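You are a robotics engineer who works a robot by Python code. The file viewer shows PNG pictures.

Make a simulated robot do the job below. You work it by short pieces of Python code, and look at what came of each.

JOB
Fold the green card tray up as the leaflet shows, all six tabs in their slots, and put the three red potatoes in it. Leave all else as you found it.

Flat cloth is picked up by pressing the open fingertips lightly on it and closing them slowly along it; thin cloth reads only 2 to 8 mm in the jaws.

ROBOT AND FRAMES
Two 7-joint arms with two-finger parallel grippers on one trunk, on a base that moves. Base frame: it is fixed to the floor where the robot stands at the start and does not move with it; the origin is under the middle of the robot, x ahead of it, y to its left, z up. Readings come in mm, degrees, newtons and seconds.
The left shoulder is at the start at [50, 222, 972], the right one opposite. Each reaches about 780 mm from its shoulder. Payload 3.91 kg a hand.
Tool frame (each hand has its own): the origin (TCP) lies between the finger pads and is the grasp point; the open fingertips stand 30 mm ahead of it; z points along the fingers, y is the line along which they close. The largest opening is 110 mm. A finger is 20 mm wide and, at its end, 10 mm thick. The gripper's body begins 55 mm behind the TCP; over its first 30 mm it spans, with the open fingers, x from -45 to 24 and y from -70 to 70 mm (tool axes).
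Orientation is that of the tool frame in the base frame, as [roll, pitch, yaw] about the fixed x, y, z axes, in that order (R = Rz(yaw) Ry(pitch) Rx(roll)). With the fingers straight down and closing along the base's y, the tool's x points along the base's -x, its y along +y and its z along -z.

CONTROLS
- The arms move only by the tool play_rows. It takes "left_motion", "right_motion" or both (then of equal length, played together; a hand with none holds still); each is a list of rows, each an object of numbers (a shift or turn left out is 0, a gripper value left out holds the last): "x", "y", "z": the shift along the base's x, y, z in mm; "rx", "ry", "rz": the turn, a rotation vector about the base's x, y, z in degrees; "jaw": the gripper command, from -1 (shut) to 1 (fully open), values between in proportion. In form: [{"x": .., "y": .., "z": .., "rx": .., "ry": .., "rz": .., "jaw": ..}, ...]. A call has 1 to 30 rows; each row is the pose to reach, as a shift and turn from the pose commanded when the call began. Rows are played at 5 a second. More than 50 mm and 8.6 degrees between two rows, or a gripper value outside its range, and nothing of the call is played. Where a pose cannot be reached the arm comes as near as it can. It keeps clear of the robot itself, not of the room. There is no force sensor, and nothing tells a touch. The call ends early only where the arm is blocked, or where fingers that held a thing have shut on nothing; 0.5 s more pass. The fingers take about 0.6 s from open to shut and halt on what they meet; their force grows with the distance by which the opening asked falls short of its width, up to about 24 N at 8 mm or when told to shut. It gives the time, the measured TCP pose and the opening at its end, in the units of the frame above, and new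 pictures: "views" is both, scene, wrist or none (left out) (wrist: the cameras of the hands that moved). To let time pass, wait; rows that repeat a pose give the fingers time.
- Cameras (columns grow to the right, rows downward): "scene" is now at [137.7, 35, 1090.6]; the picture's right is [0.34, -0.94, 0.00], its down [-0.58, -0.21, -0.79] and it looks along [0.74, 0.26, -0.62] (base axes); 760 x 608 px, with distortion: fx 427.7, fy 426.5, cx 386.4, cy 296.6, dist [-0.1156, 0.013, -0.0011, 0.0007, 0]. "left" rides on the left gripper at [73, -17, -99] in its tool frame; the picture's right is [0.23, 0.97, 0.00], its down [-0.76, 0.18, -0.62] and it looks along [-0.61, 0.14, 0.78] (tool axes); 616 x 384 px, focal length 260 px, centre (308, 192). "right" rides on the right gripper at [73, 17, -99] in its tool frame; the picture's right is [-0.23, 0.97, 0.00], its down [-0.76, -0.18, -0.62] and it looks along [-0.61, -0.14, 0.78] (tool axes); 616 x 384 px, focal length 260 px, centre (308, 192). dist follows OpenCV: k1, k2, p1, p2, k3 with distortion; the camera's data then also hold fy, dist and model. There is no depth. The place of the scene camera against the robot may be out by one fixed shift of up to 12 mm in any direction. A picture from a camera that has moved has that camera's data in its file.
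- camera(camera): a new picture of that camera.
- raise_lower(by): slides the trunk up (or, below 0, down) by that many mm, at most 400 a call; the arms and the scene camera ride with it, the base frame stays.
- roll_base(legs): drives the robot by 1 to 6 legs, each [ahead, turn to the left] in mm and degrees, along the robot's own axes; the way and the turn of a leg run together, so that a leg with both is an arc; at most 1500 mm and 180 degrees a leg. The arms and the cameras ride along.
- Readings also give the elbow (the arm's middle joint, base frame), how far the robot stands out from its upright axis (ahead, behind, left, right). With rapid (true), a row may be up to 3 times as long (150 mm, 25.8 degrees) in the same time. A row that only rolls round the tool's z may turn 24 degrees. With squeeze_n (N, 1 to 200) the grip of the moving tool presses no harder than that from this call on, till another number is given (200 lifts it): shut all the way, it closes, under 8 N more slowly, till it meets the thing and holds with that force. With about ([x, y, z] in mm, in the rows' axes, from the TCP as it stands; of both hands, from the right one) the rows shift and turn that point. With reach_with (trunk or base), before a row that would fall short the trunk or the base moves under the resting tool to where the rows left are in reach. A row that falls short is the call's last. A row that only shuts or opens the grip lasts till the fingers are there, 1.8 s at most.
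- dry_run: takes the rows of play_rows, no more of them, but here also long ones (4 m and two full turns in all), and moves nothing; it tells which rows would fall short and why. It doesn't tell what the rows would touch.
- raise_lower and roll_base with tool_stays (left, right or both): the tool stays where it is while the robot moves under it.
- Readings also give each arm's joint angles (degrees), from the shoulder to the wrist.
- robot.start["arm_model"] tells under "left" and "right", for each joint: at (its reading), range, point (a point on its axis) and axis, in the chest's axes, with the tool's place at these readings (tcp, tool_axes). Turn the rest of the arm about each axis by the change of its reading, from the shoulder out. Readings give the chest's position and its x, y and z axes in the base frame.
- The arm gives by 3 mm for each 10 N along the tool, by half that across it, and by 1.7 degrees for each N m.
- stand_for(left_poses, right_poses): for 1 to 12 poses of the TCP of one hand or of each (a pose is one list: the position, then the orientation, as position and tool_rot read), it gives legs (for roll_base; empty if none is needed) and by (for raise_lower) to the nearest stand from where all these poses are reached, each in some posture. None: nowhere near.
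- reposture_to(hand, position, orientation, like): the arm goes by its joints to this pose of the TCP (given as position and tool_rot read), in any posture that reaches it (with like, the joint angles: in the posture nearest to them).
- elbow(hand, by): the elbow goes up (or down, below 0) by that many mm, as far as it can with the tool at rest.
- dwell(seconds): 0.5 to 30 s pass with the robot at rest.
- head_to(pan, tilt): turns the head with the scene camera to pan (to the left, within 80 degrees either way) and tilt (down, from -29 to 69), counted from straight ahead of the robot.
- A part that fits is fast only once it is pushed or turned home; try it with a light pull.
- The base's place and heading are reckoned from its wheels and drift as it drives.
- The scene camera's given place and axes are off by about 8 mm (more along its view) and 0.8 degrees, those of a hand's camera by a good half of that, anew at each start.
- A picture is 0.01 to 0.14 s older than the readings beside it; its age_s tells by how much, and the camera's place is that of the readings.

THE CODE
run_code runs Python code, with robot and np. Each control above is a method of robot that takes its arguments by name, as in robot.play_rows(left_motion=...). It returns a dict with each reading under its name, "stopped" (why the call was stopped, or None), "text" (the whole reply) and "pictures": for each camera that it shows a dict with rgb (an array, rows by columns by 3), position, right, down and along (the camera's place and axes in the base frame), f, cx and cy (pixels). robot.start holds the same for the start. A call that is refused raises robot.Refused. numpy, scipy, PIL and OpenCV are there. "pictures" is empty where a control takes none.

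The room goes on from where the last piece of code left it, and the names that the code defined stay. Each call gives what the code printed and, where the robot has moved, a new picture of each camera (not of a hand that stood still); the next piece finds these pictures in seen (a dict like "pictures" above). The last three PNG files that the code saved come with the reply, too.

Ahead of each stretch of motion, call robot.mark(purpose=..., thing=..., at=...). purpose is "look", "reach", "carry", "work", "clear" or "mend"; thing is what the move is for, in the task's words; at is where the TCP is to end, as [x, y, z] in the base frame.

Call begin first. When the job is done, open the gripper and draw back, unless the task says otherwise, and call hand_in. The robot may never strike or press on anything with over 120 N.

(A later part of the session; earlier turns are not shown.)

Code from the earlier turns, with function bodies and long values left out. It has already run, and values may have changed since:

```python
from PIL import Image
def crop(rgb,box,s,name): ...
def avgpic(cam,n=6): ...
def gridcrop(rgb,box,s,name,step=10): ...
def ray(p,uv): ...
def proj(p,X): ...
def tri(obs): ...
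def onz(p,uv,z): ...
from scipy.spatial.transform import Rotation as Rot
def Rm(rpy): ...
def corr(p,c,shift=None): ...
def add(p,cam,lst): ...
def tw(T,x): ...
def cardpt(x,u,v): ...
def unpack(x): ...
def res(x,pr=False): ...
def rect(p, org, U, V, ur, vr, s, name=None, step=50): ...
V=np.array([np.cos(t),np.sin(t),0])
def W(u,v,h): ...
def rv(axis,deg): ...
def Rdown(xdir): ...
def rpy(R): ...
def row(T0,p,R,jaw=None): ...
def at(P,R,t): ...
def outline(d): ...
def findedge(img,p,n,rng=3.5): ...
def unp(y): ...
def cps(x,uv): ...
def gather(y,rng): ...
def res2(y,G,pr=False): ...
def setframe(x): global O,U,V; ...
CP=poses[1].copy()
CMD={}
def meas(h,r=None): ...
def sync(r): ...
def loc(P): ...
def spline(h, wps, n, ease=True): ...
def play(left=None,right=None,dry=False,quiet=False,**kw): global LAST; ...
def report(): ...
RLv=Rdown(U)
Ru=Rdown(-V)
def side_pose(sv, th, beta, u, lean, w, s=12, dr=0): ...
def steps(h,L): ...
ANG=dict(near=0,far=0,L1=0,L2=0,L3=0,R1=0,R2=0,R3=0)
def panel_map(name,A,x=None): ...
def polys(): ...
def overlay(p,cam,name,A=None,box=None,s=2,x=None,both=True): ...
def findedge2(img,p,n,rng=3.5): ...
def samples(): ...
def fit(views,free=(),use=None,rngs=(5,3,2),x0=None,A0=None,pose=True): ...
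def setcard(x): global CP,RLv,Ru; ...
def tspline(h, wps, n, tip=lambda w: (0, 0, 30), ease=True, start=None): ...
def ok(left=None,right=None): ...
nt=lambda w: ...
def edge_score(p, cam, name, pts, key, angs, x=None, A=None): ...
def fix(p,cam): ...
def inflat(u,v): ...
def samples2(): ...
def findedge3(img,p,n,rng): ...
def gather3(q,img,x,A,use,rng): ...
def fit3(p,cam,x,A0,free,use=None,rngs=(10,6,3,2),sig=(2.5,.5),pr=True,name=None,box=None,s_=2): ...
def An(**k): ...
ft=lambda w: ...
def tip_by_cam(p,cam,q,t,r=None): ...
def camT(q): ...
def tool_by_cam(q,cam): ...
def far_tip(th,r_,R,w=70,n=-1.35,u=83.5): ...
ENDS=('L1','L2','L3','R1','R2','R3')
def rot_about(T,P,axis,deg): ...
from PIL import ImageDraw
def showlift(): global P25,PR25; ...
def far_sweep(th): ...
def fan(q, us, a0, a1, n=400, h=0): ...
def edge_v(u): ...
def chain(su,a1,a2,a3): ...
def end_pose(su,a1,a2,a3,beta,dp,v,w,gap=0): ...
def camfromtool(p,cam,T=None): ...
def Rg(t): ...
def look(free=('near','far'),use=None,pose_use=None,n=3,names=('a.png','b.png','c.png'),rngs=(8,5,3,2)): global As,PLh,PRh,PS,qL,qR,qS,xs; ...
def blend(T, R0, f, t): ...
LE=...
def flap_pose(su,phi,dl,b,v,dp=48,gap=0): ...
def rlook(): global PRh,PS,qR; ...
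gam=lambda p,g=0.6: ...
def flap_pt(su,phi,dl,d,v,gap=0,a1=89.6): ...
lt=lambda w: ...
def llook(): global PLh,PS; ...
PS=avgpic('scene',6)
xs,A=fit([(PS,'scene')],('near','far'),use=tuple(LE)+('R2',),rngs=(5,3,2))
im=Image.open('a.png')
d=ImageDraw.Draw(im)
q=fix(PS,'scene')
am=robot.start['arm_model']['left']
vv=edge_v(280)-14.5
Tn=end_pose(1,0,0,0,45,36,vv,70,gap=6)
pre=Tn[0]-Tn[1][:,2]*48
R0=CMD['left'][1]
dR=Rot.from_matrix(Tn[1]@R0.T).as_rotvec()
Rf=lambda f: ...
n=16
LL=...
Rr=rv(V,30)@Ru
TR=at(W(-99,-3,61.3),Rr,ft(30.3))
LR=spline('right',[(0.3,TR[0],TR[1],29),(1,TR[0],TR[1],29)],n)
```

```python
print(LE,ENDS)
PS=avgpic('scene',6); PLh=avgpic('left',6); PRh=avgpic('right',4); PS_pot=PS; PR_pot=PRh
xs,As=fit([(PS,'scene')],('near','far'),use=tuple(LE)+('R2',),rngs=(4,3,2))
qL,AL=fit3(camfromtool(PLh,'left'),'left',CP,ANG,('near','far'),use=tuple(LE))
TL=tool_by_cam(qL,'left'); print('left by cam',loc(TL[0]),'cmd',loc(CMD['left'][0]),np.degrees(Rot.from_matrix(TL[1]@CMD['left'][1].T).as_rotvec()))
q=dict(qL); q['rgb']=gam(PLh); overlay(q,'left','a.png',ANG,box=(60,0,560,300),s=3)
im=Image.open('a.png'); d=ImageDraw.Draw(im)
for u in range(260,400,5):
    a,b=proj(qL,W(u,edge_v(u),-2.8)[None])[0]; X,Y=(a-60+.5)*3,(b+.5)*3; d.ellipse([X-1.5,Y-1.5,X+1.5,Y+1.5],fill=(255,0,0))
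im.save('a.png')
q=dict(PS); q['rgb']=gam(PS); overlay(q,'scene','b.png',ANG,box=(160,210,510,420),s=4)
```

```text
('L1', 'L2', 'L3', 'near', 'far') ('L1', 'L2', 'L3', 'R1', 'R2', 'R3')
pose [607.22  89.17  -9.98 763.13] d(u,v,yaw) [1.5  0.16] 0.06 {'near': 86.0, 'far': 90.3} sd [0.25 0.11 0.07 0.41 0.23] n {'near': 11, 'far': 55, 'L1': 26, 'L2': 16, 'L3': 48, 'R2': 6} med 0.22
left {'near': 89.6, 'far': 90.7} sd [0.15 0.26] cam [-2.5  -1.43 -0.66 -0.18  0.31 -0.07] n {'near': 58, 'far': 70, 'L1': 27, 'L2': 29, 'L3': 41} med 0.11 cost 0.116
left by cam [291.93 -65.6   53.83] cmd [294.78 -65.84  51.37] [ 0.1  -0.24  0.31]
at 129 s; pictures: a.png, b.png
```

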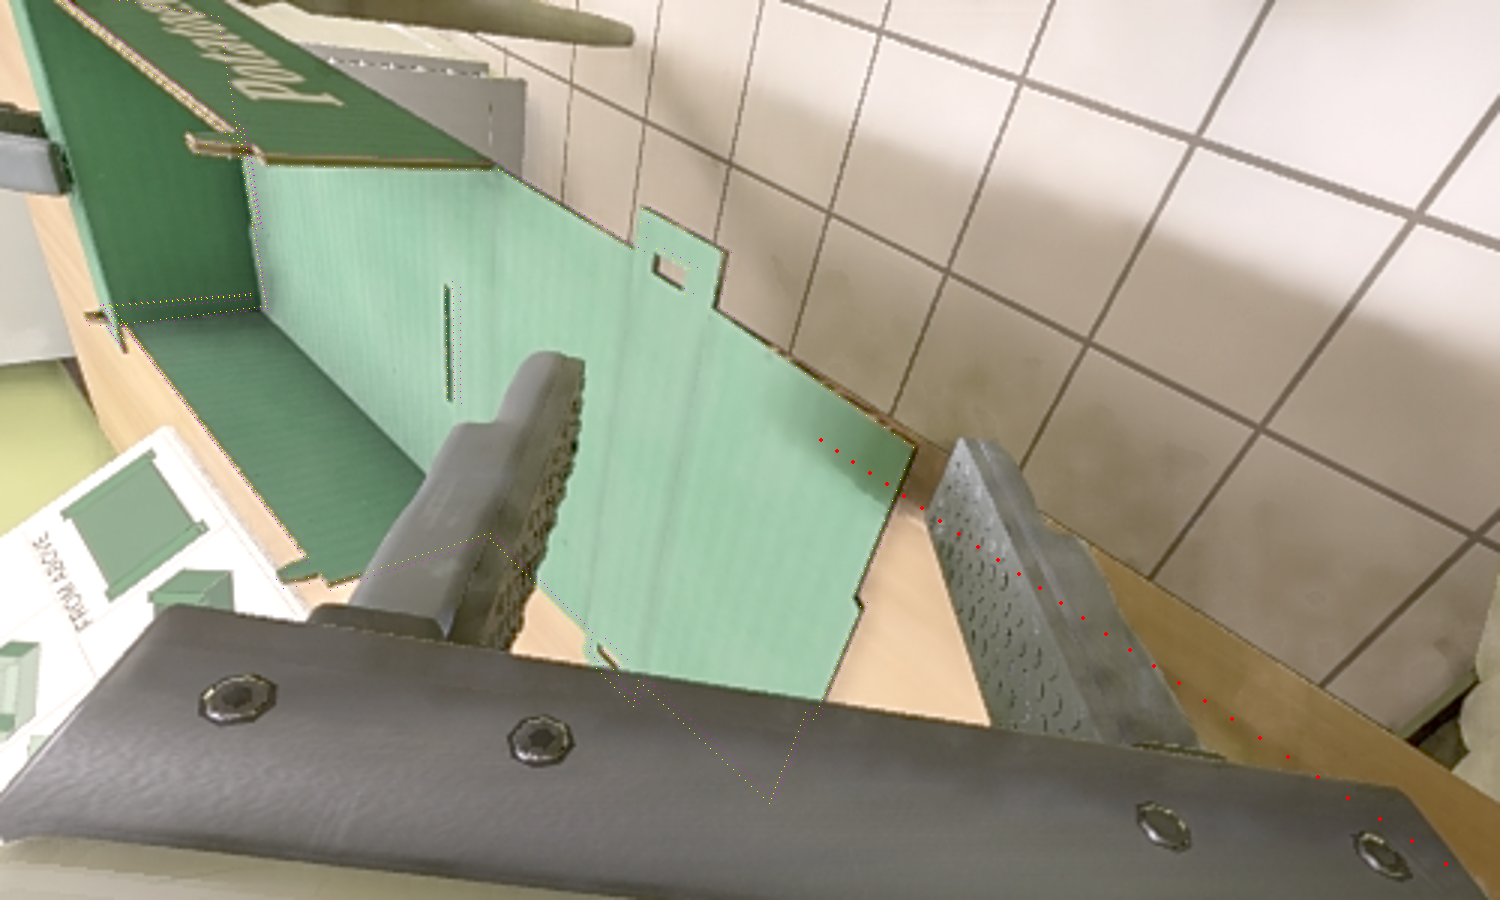

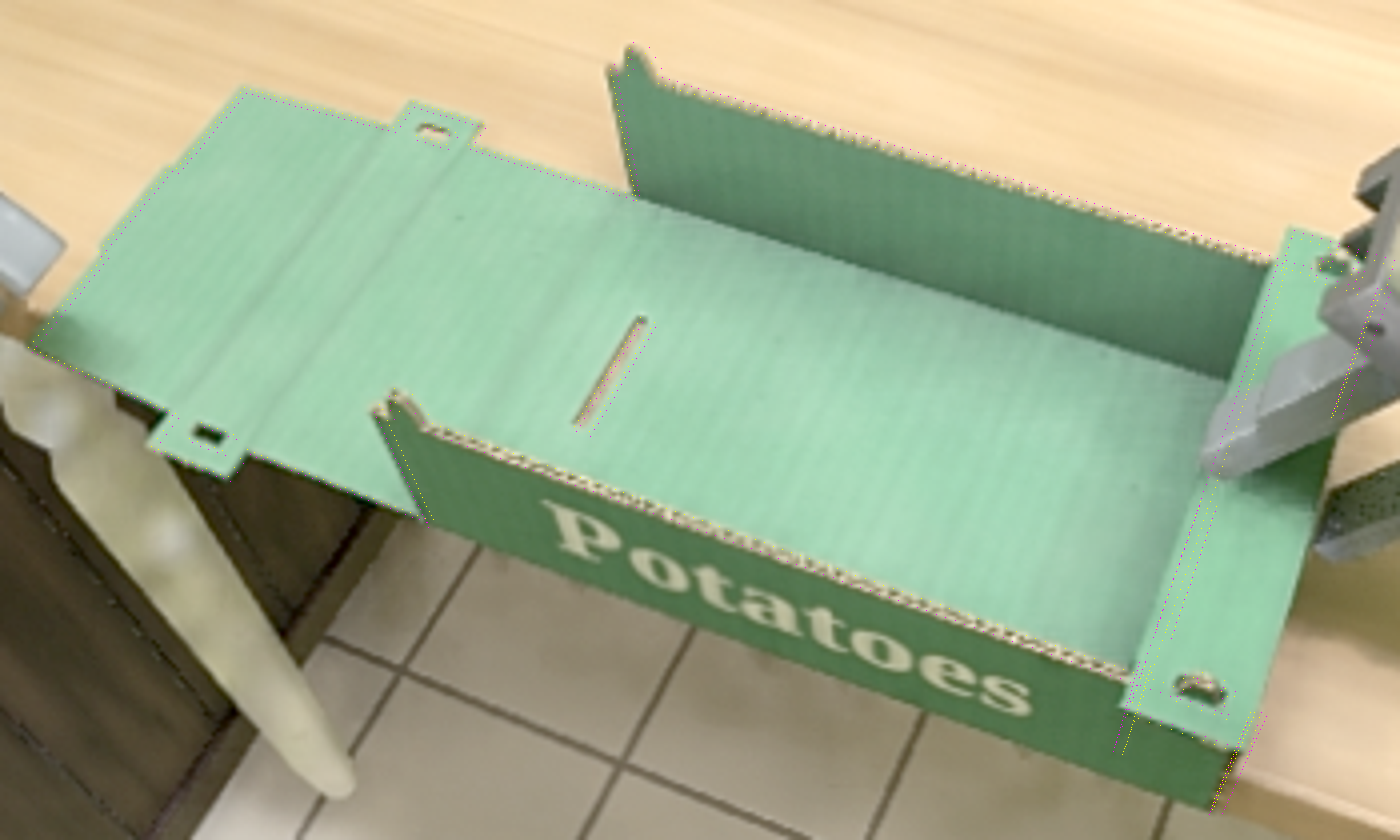

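```python
setcard(xs); vv=-65.8
Tn=end_pose(1,0,0,0,45,36,vv,70,gap=6); z=Tn[1][:,2]
LL=[(Tn[0]-z*36,Tn[1],70),(Tn[0]-z*16,Tn[1],70),(Tn[0]-z*2,Tn[1],70)]
for a1,a2,a3,v in [(3,1,0.5,vv),(7,3,2,vv),(12,5,3,vv+1),(18,7,4,-58),(25,8,5,-49),(32,8,5,-42)]:
    LL.append(end_pose(1,a1,a2,a3,45,36,v,70))
for T in LL: print(loc(tw(T,ft(70))),loc(tw(T,(0,45,30))))
print(steps('left',LL))
if ok(LL):
    robot.mark(purpose='work',thing='left end of the green card tray (fold it up)',at=list(map(float,LL[-1][0])))
    play(LL)
PS=avgpic('scene',3); PLh=avgpic('left',4)
qL,AL=fit3(camfromtool(PLh,'left'),'left',CP,An(L1=32,L2=8,L3=5),('L1','L2','L3'),use=tuple(LE),name='a.png')
```

```text
[289.83 -65.8   -3.07] [296.9  -65.8  -10.14]
[275.69 -65.8  -17.21] [282.76 -65.8  -24.29]
[265.79 -65.8  -27.11] [272.86 -65.8  -34.19]
[264.12 -65.8  -11.97] [271.19 -65.8  -19.05]
[262.32 -65.8    4.02] [269.39 -65.8   -3.05]
[258.25 -64.8   21.86] [265.32 -64.8   14.79]
[251.01 -58.    41.64] [258.08 -58.    34.57]
[240.68 -49.    61.26] [247.75 -49.    54.19]
[229.63 -42.    77.22] [236.7  -42.    70.15]
(np.float64(23.92647286822467), np.float64(0.06396003853444227))
left tcp(u,v,h) [224.15 -41.4  123.77] err [-1.94  0.6   0.59] rot [-0.2  -0.   -0.12] w 69.4 q [73.7, 78.6, -89.8, 94.6, 132.3, -74.4, -6.8] elb [356.9, 510.4, 1099.4]
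right tcp(u,v,h) [-128.83   -2.94   84.27] err [-0.21  0.36  4.56] rot [-0.1   0.7  -0.06] w 30.4 q [59.4, 43.0, -79.6, 122.4, -112.8, 61.8, -93.4] elb [483.6, -411.2, 1006.0]
t 132.1 chest [231.1, 2.0, 1122.3]
left {'L1': 32.4, 'L2': 9.4, 'L3': 4.8} sd [0.24 0.57 0.56] cam [-0.57 -5.39 -5.19 -0.97  0.46 -0.55] n {'near': 53, 'far': 62, 'L1': 36, 'L2': 23, 'L3': 29} med 0.14 cost 0.195
at 132 s; pictures: scene, left, a.png
```

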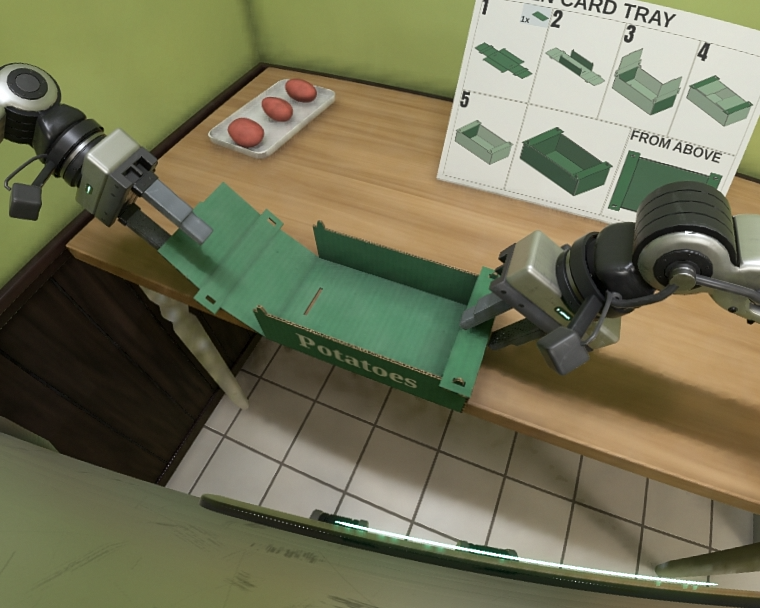

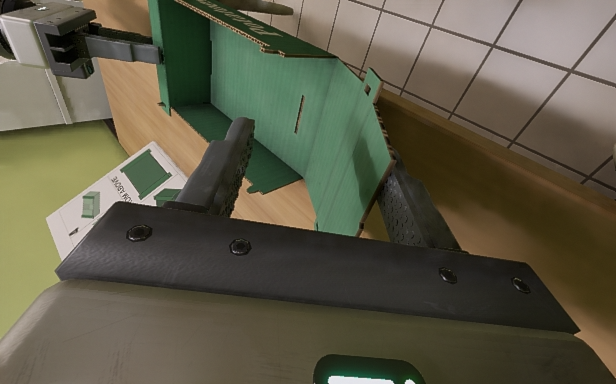

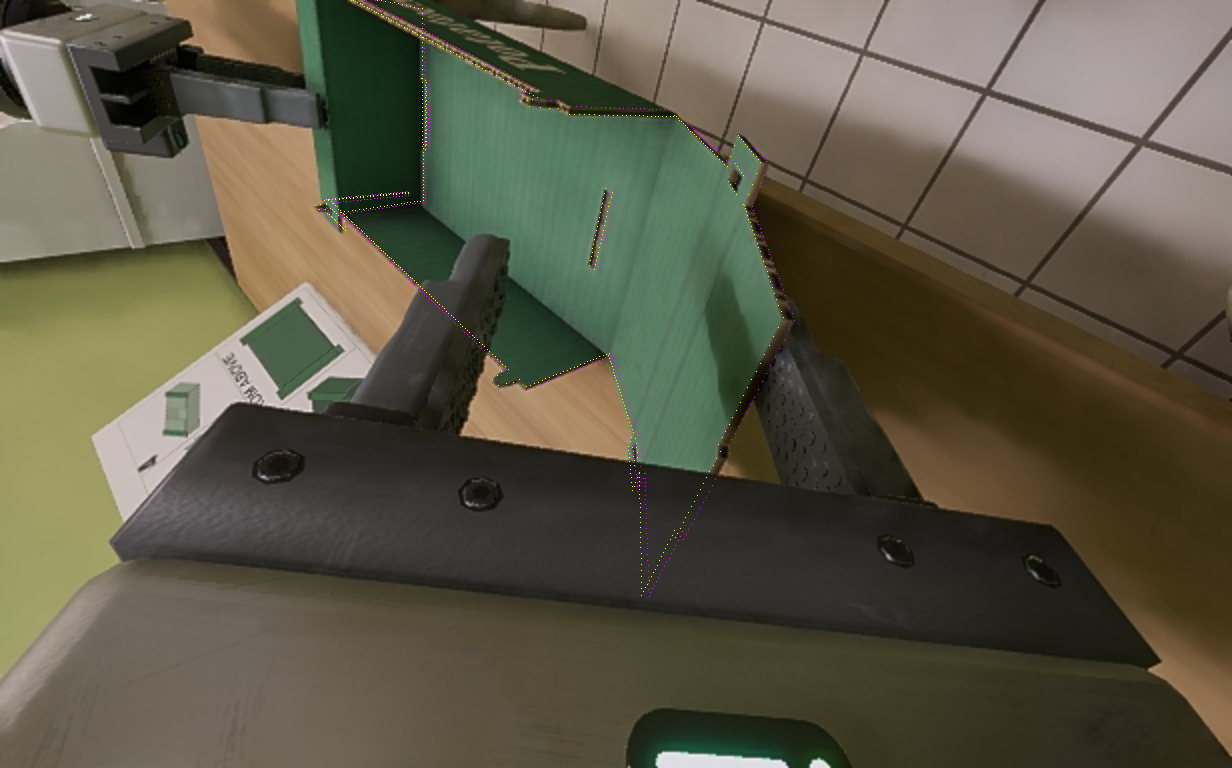

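```python
A0=An(L1=32.4,L2=9.4,L3=4.8,near=89.6,far=90.5)
xs,As=fit([(PS,'scene')],('L1','L2','L3'),use=tuple(LE)+('R2',),rngs=(6,4,3,2),A0=A0)
assert abs(xs[2]-CP[2])<3 and np.linalg.norm(xs[:2]-CP[:2])<6
setcard(xs); ANG.update(near=89.6,far=90.5)
qL,AL=fit3(camfromtool(PLh,'left'),'left',CP,A0,('L1','L2','L3'),use=tuple(LE))
TL=tool_by_cam(qL,'left'); print('left by cam',loc(TL[0]),'cmd',loc(CMD['left'][0]),np.degrees(Rot.from_matrix(TL[1]@CMD['left'][1].T).as_rotvec()))
v0=loc(CMD['left'][0])[1]
LL=[end_pose(1,a1,a2,a3,b,dp,v0+dv,70) for a1,a2,a3,b,dp,dv in [(38,9,5,45,36,0),(47,9,6,46,37,0),(56,9,6,47,38,0),(65,9,6,48,38,0),(74,9,6,49,39,0),(83,9,6,50.5,39,0),(90.4,9,6,52,40,1),(90.3,22,7,56,41,3),(90.2,35,8,60,42,5),(90.1,47,9,64,44,7),(90,56,9,66.5,45,8)]]
print(steps('left',LL))
if ok(LL):
    robot.mark(purpose='work',thing='left end of the green card tray (fold it up, ledge toward the tabs)',at=list(map(float,LL[-1][0])))
    play(LL)
PS=avgpic('scene',4); PLh=avgpic('left',6); PRh=avgpic('right',4)
qL,AL=fit3(camfromtool(PLh,'left'),'left',CP,An(L1=90,L2=56,L3=9),('L1','L2','L3'),use=tuple(LE),name='a.png')
crop(gam(PS),(220,180,400,380),6,'b.png')
```

```text
pose [608.9   89.24 -10.47 763.13] d(u,v,yaw) [0.36 1.63] -0.49 {'L1': 32.7, 'L2': 9.0, 'L3': 5.2} sd [0.13 0.13 0.06 0.44 1.44 1.63] n {'near': 9, 'far': 54, 'L1': 26, 'L2': 20, 'L3': 40, 'R2': 6} med 0.18
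left {'L1': 32.5, 'L2': 9.4, 'L3': 4.9} sd [0.24 0.58 0.56] cam [-0.8  -1.75 -3.13 -0.63  0.36 -0.19] n {'near': 53, 'far': 63, 'L1': 36, 'L2': 22, 'L3': 29} med 0.16 cost 0.155
left by cam [224.56 -47.13 125.67] cmd [225.35 -45.56 123.18] [ 0.23 -0.4   0.56]
(np.float64(22.21717063198871), np.float64(4.000000000000005))
left tcp(u,v,h) [ 39.6  -35.89 145.07] err [0.39 1.67 2.14] rot [-0.3  -0.1  -0.03] w 68.7 q [89.1, 57.3, -97.1, 123.0, 99.5, -64.4, 51.4] elb [455.3, 461.6, 1115.0]
right tcp(u,v,h) [-129.22   -3.47   84.17] err [-0.2   0.36  4.46] rot [-0.1   0.7  -0.06] w 30.4 q [59.5, 42.9, -79.5, 122.4, -112.7, 61.9, -93.4] elb [483.6, -411.2, 1006.0]
t 134.8 chest [230.9, 0.6, 1120.2]
left {'L1': 89.2, 'L2': 55.5, 'L3': 8.3} sd [0.31 0.65 0.64] cam [ 0.67 -0.87 -0.92 -0.63  0.37 -0.21] n {'near': 67, 'far': 33, 'L1': 3, 'L2': 21, 'L3': 30} med 0.13 cost 0.3
at 135 s; pictures: scene, left, a.png, b.png
```

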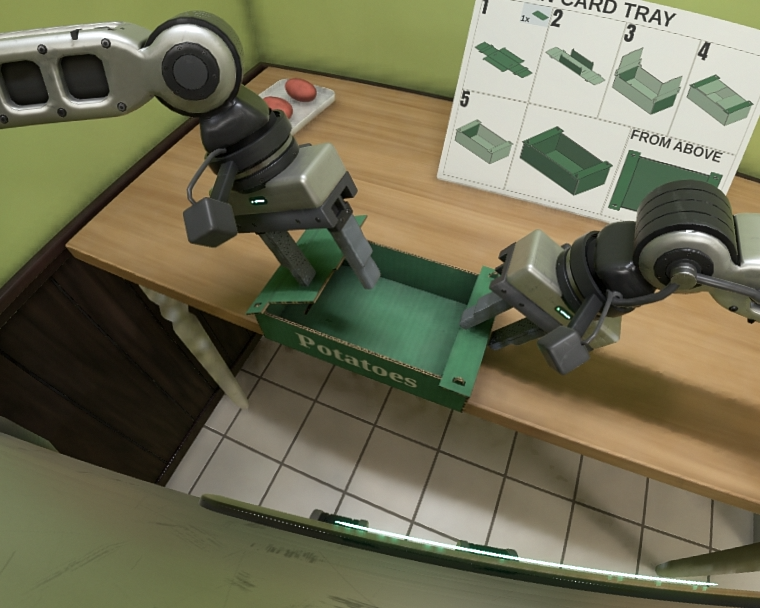

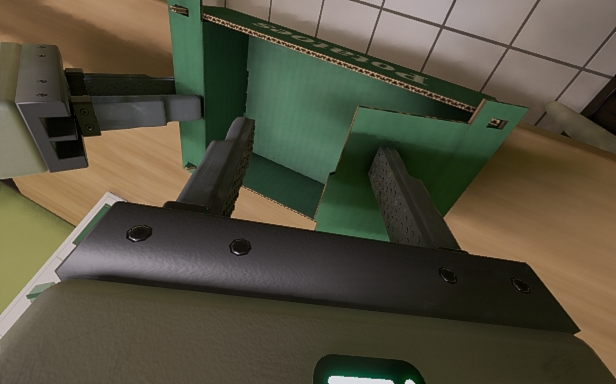

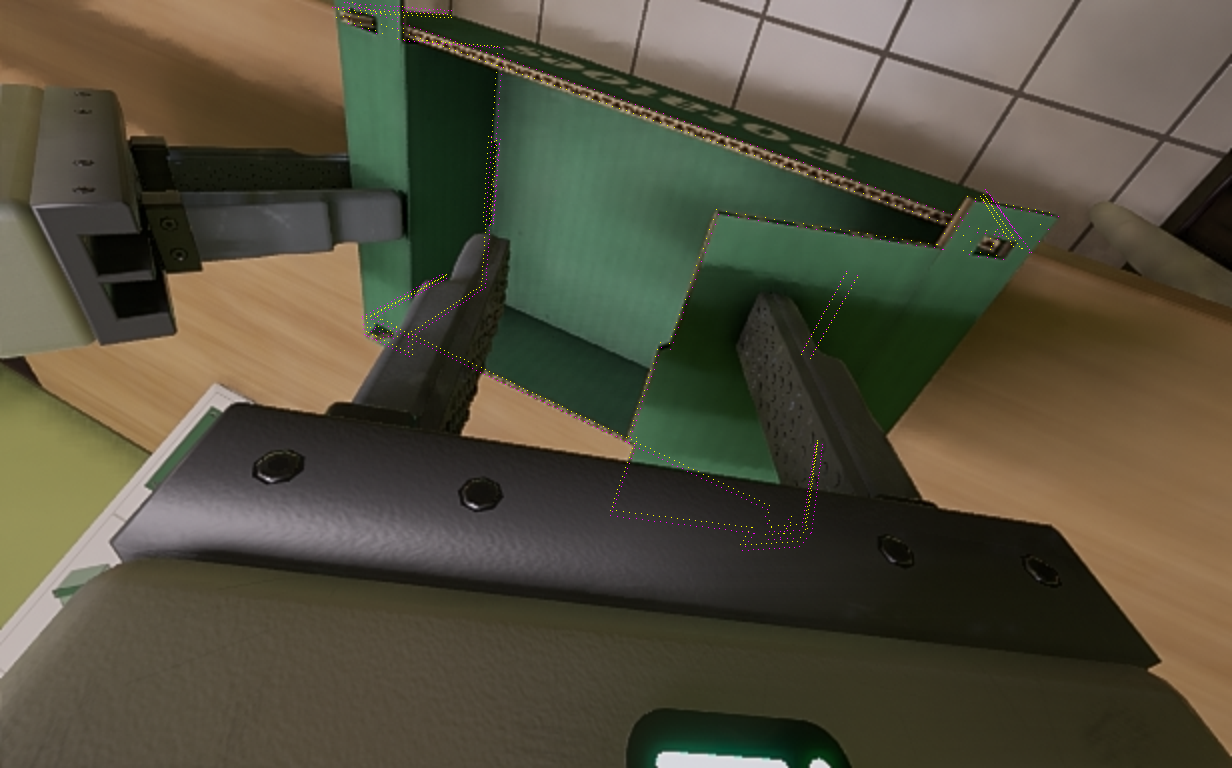

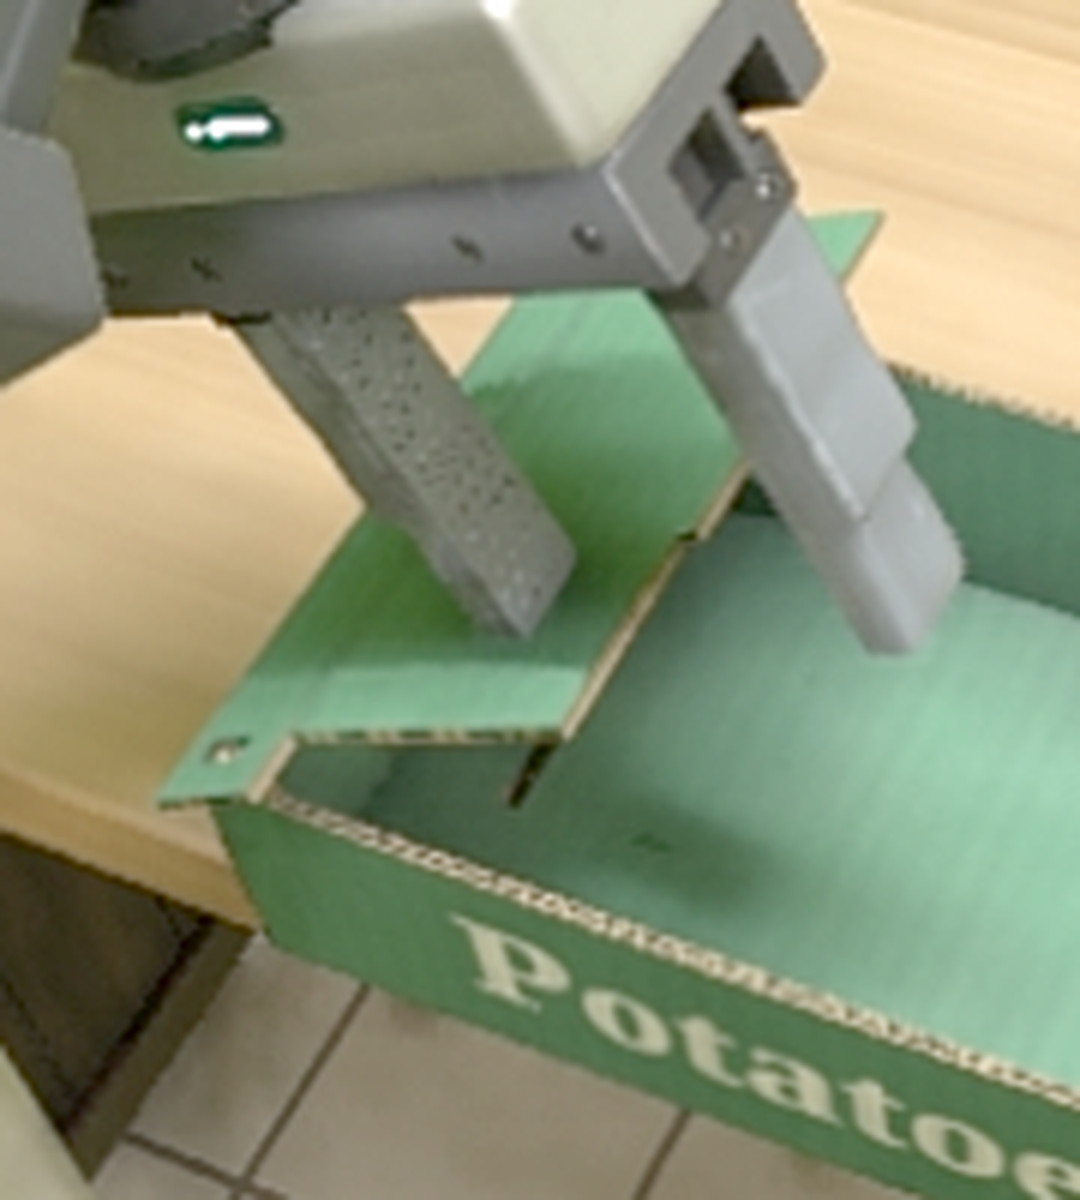

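```python
crop(gam(PLh),(450,80,550,160),10,'a.png')
crop(gam(PRh),(400,0,616,200),5,'b.png')
```

```text
at 135 s; pictures: a.png, b.png
```

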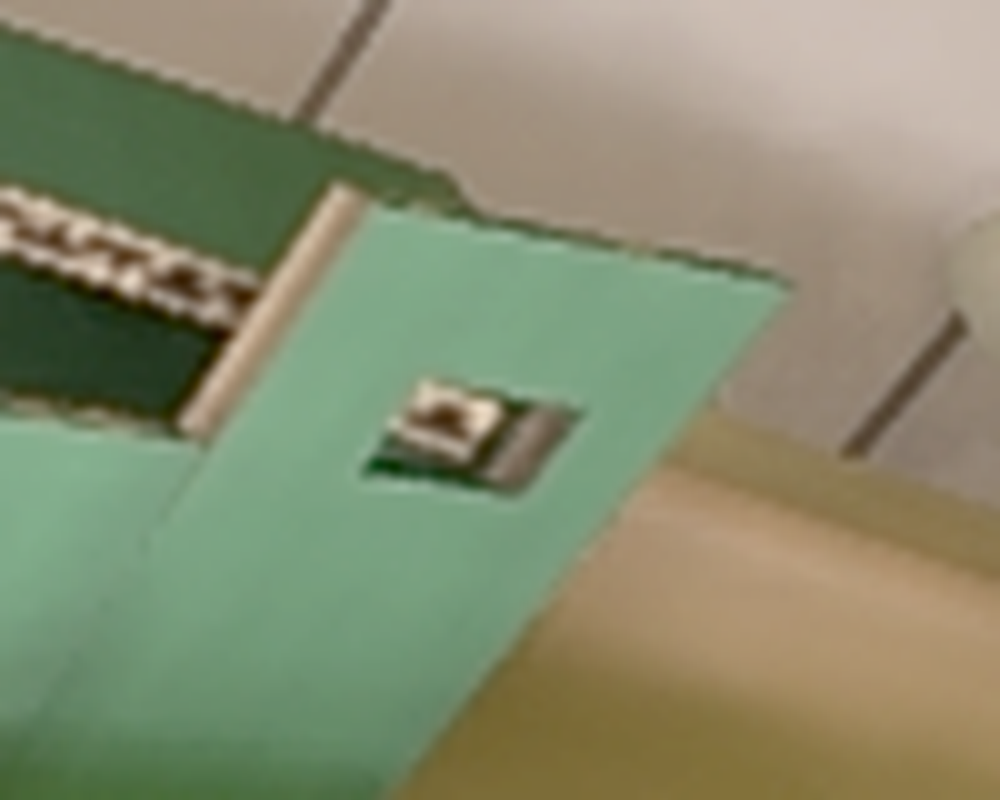

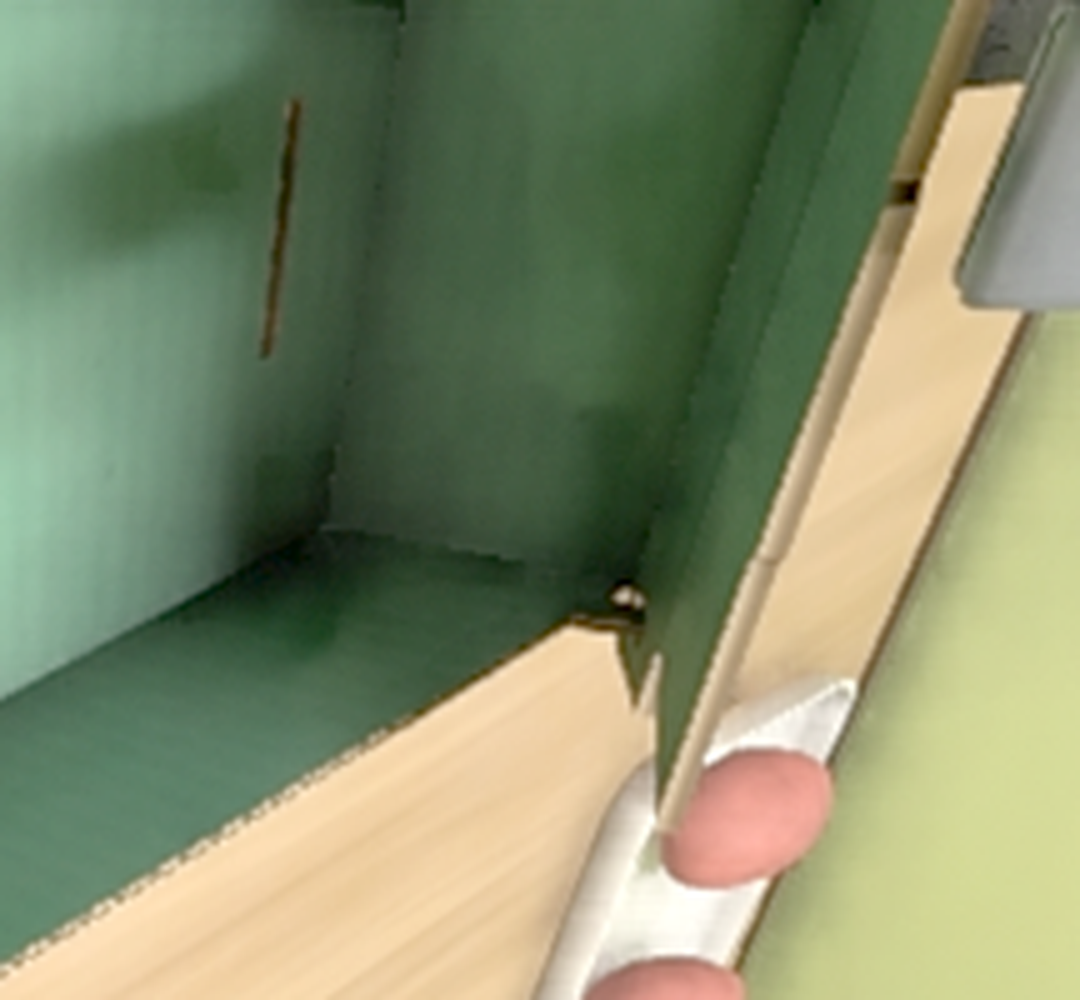

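```python
v0=loc(CMD['left'][0])[1]
LL=[end_pose(1,89.8,a2,a3,b,dp,v0+dv,w) for a2,a3,b,dp,w,dv in [(62,9,69,45,64,0),(70,9,72,45,52,1),(78,10,75,45,40,2),(85,11,78,45,31,3),(89,14,80,45,29,4)]]
print(steps('left',LL))
if ok(LL):
    robot.mark(purpose='work',thing='left ledge of the green card tray (fold it over the tabs)',at=list(map(float,LL[-1][0])))
    play(LL)
PS=avgpic('scene',4); PLh=avgpic('left',6); PRh=avgpic('right',4)
qL,AL=fit3(camfromtool(PLh,'left'),'left',CP,An(L1=90,L2=86,L3=14),('L1','L2','L3'),use=tuple(LE))
q=dict(qL); q['rgb']=gam(PLh); overlay(q,'left','a.png',AL,box=(300,20,600,240),s=4.5)
crop(gam(PS),(220,180,400,380),6,'b.png'); crop(gam(PRh),(400,0,616,200),5,'c.png')
TL=tool_by_cam(qL,'left'); print('left by cam',loc(TL[0]),'cmd',loc(CMD['left'][0]))
```

```text
(np.float64(12.767617884101147), np.float64(3.0000000000000018))
left tcp(u,v,h) [ 39.99 -33.22  92.67] err [-0.74  0.34  1.35] rot [-0.5  -0.2  -0.03] w 30.6 q [87.1, 48.3, -103.2, 121.2, 84.8, -68.8, 62.3] elb [489.9, 431.2, 1107.3]
right tcp(u,v,h) [-129.23   -2.96   83.57] err [-0.21  0.87  3.86] rot [-0.1   0.7  -0.06] w 30.6 q [59.5, 42.9, -79.5, 122.4, -112.8, 61.9, -93.3] elb [483.6, -411.2, 1006.0]
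t 136.3 chest [230.7, 0.4, 1120.2]
left {'L1': 85.8, 'L2': 88.4, 'L3': 20.5} sd [0.35 0.82 1.22] cam [ 3.4   0.36 -5.16 -0.7  -1.09 -0.85] n {'near': 58, 'far': 12, 'L1': 5, 'L2': 20, 'L3': 13} med 0.1 cost 0.376
left by cam [ 41.47 -35.13  97.55] cmd [ 40.73 -33.56  91.32]
at 136 s; pictures: scene, left, a.png, b.png, c.png
```

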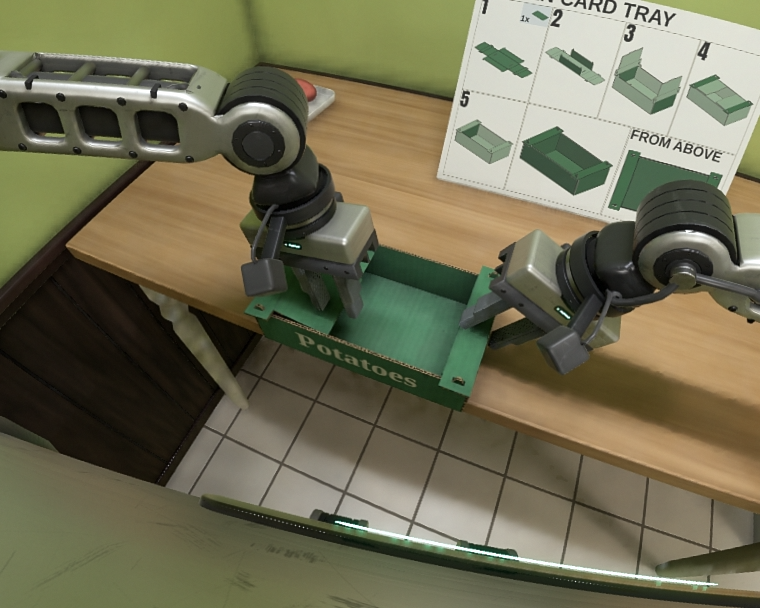

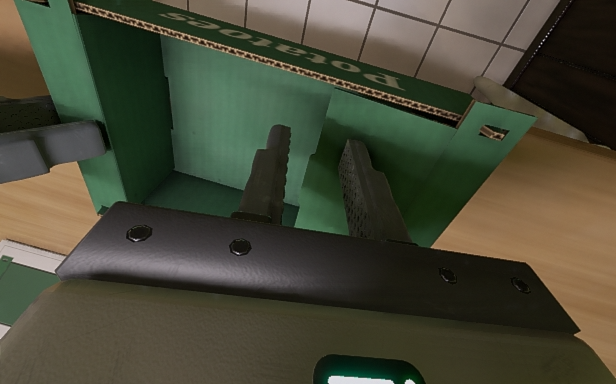

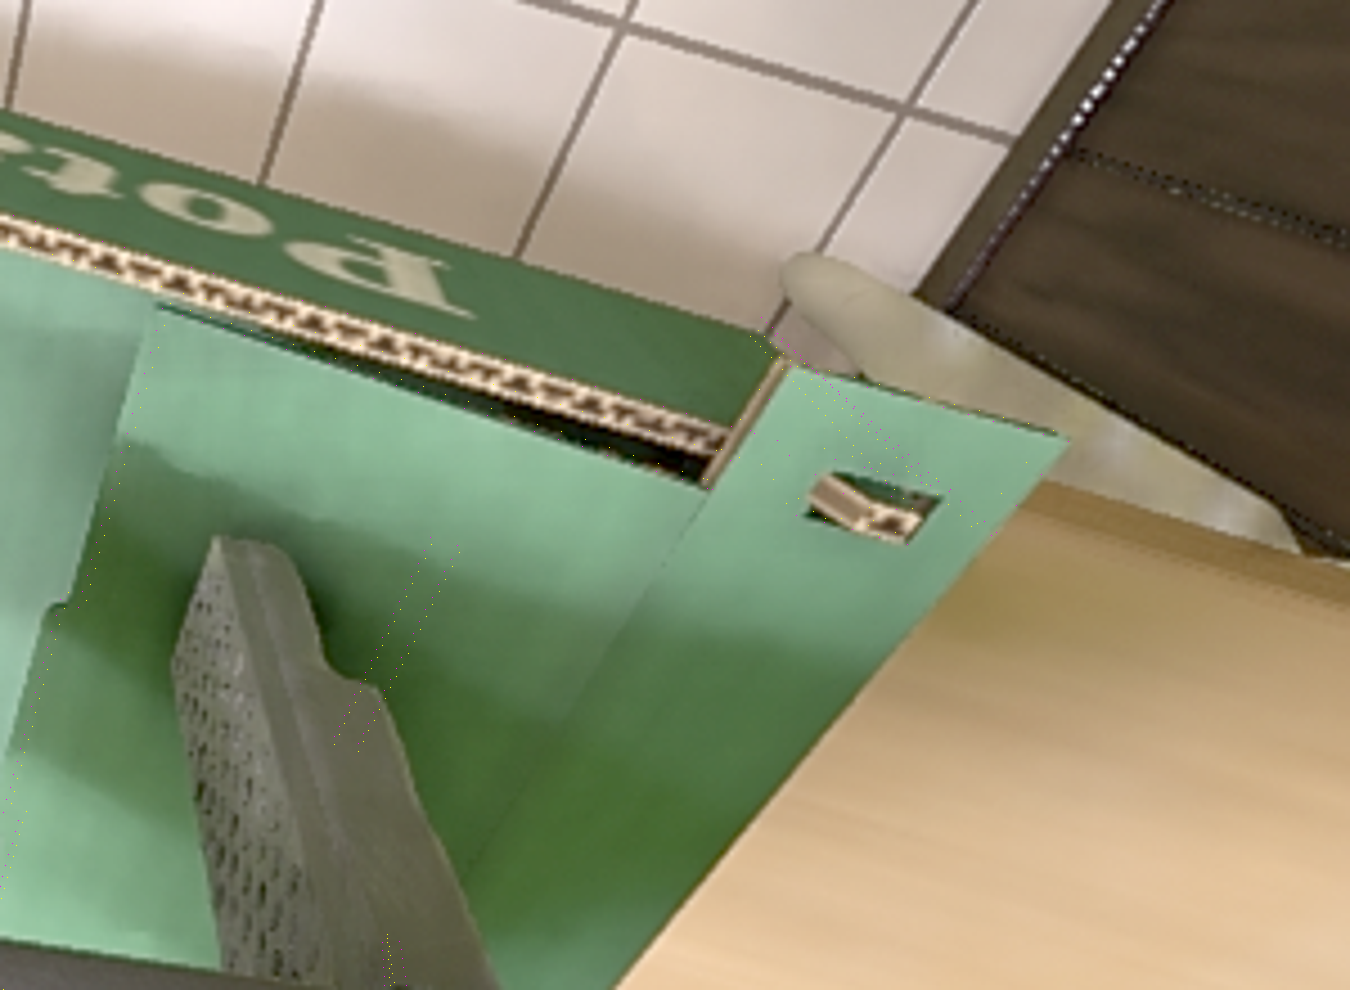

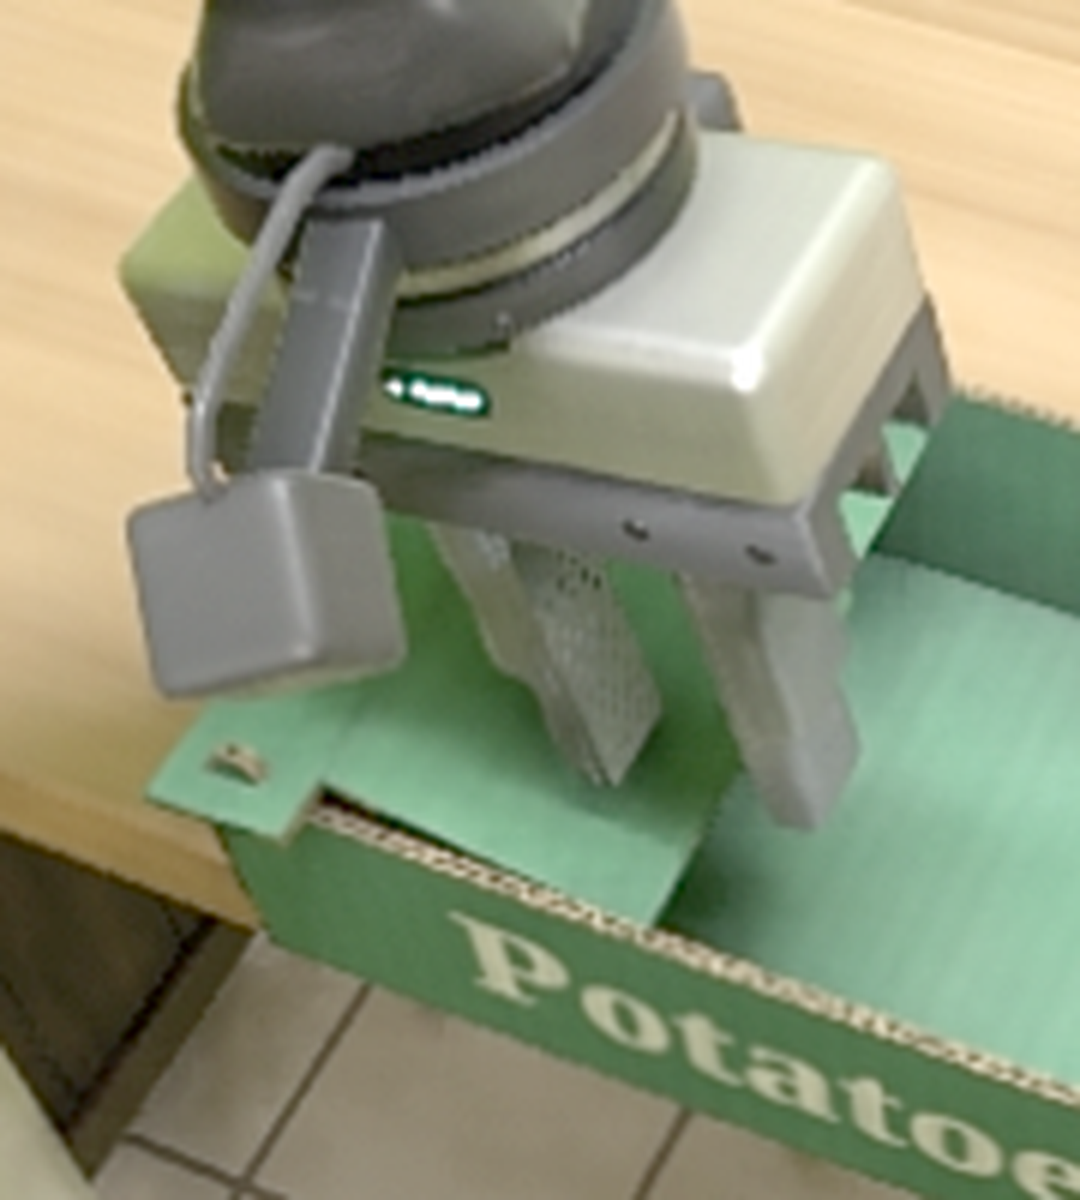

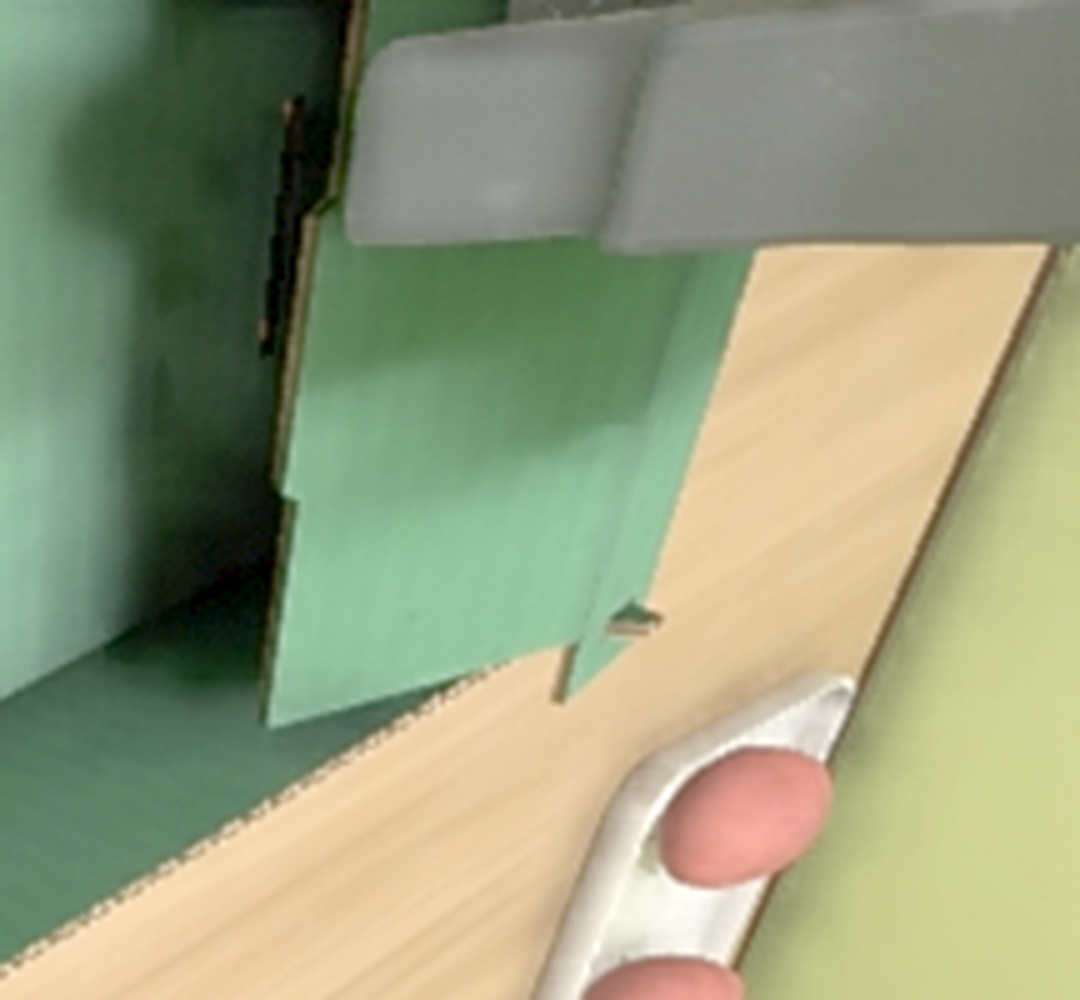

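```python
Rl=lambda a: rv(V,-a)@Ru
print(loc(tw(CMD['left'],ft(29))))
wp=[((64,-30,64),10),((88,-20,70),10),((113,-9,69.5),11),((132,-2,68),13),((136,0,62),21),((134,0,55),29),((130,0,51),35),((126.8,0,49.8),38)]
LL=[(*at(W(*p),Rl(a),ft(30.4)),29) for p,a in wp]
for T in LL: print(loc(tw(T,ft(30.4))),loc(tw(T,(0,24,30))),loc(tw(T,nt(30.4))))
print(steps('left',LL))
if ok(LL):
    robot.mark(purpose='work',thing='left ledge and end wall of the green card tray (hold them in place)',at=list(map(float,LL[-1][0])))
    play(LL)
PS=avgpic('scene',4); PLh=avgpic('left',6); PRh=avgpic('right',4)
xs,As=fit([(PS,'scene')],('L1','L2','L3'),use=('far','L2','R2','L3'),rngs=(6,4,3,2),A0=An(L1=89,L2=83,L3=2))
qL,AL=fit3(camfromtool(PLh,'left'),'left',CP,An(L1=89,L2=83,L3=2),('L1','L2','L3'),use=tuple(LE))
q=dict(qL); q['rgb']=gam(PLh); overlay(q,'left','a.png',AL,box=(100,0,550,240),s=3)
crop(gam(PS),(200,180,400,380),6,'b.png'); crop(gam(PRh),(400,0,616,200),5,'c.png')
```

```text
[ 49.8  -33.56  59.26]
[ 64. -30.  64.] [ 72.67 -30.    62.47] [ 34.06 -30.    69.28]
[ 88. -20.  70.] [ 96.67 -20.    68.47] [ 58.06 -20.    75.28]
[113.   -9.   69.5] [121.64  -9.    67.82] [83.16 -9.   75.3 ]
[132.  -2.  68.] [140.57  -2.    66.02] [102.38  -2.    74.84]
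[136.   0.  62.] [144.22   0.    58.85] [107.62   0.    72.89]
[134.  -0.  55.] [141.7    0.    50.73] [107.41   0.    69.74]
[130.  -0.  51.] [137.21  -0.    45.95] [105.1   -0.    68.44]
[126.8  -0.   49.8] [133.73  -0.    44.38] [102.84   0.    68.52]
(np.float64(27.83141314830884), np.float64(8.000000000000002))
left tcp(u,v,h) [137.46  -1.6   99.17] err [ 4.16 -1.6  16.37] rot [0.2  0.1  0.07] w 27.3 q [77.7, 65.2, -95.0, 99.6, 120.8, -63.1, 10.9] elb [417.8, 483.7, 1086.8]
right tcp(u,v,h) [-128.69   -3.88   83.07] err [ 0.33 -0.05  3.36] rot [-0.4   0.7  -0.15] w 30.7 q [59.3, 42.7, -79.7, 122.1, -113.3, 61.8, -93.2] elb [485.4, -409.2, 1002.2]
t 138.1 chest [228.4, 1.0, 1122.1]
pose [612.54  85.26 -14.3  763.13] d(u,v,yaw) [-3.26  4.3 ] -3.83 {'L1': 77.1, 'L2': 97.2, 'L3': 6.0} sd [0.25 0.8  0.1  0.87 1.15 1.83] n {'far': 39, 'L2': 15, 'L3': 15} med 0.35
left {'L1': 85.6, 'L2': 108.9, 'L3': -24.5} sd [0.57 1.09 1.9 ] cam [ 0.38 -5.11  4.67  0.11 -0.1  -2.12] n {'far': 51, 'L1': 13, 'L2': 5, 'L3': 7} med 0.34 cost 0.7
at 138 s; pictures: scene, left, a.png, b.png, c.png
```

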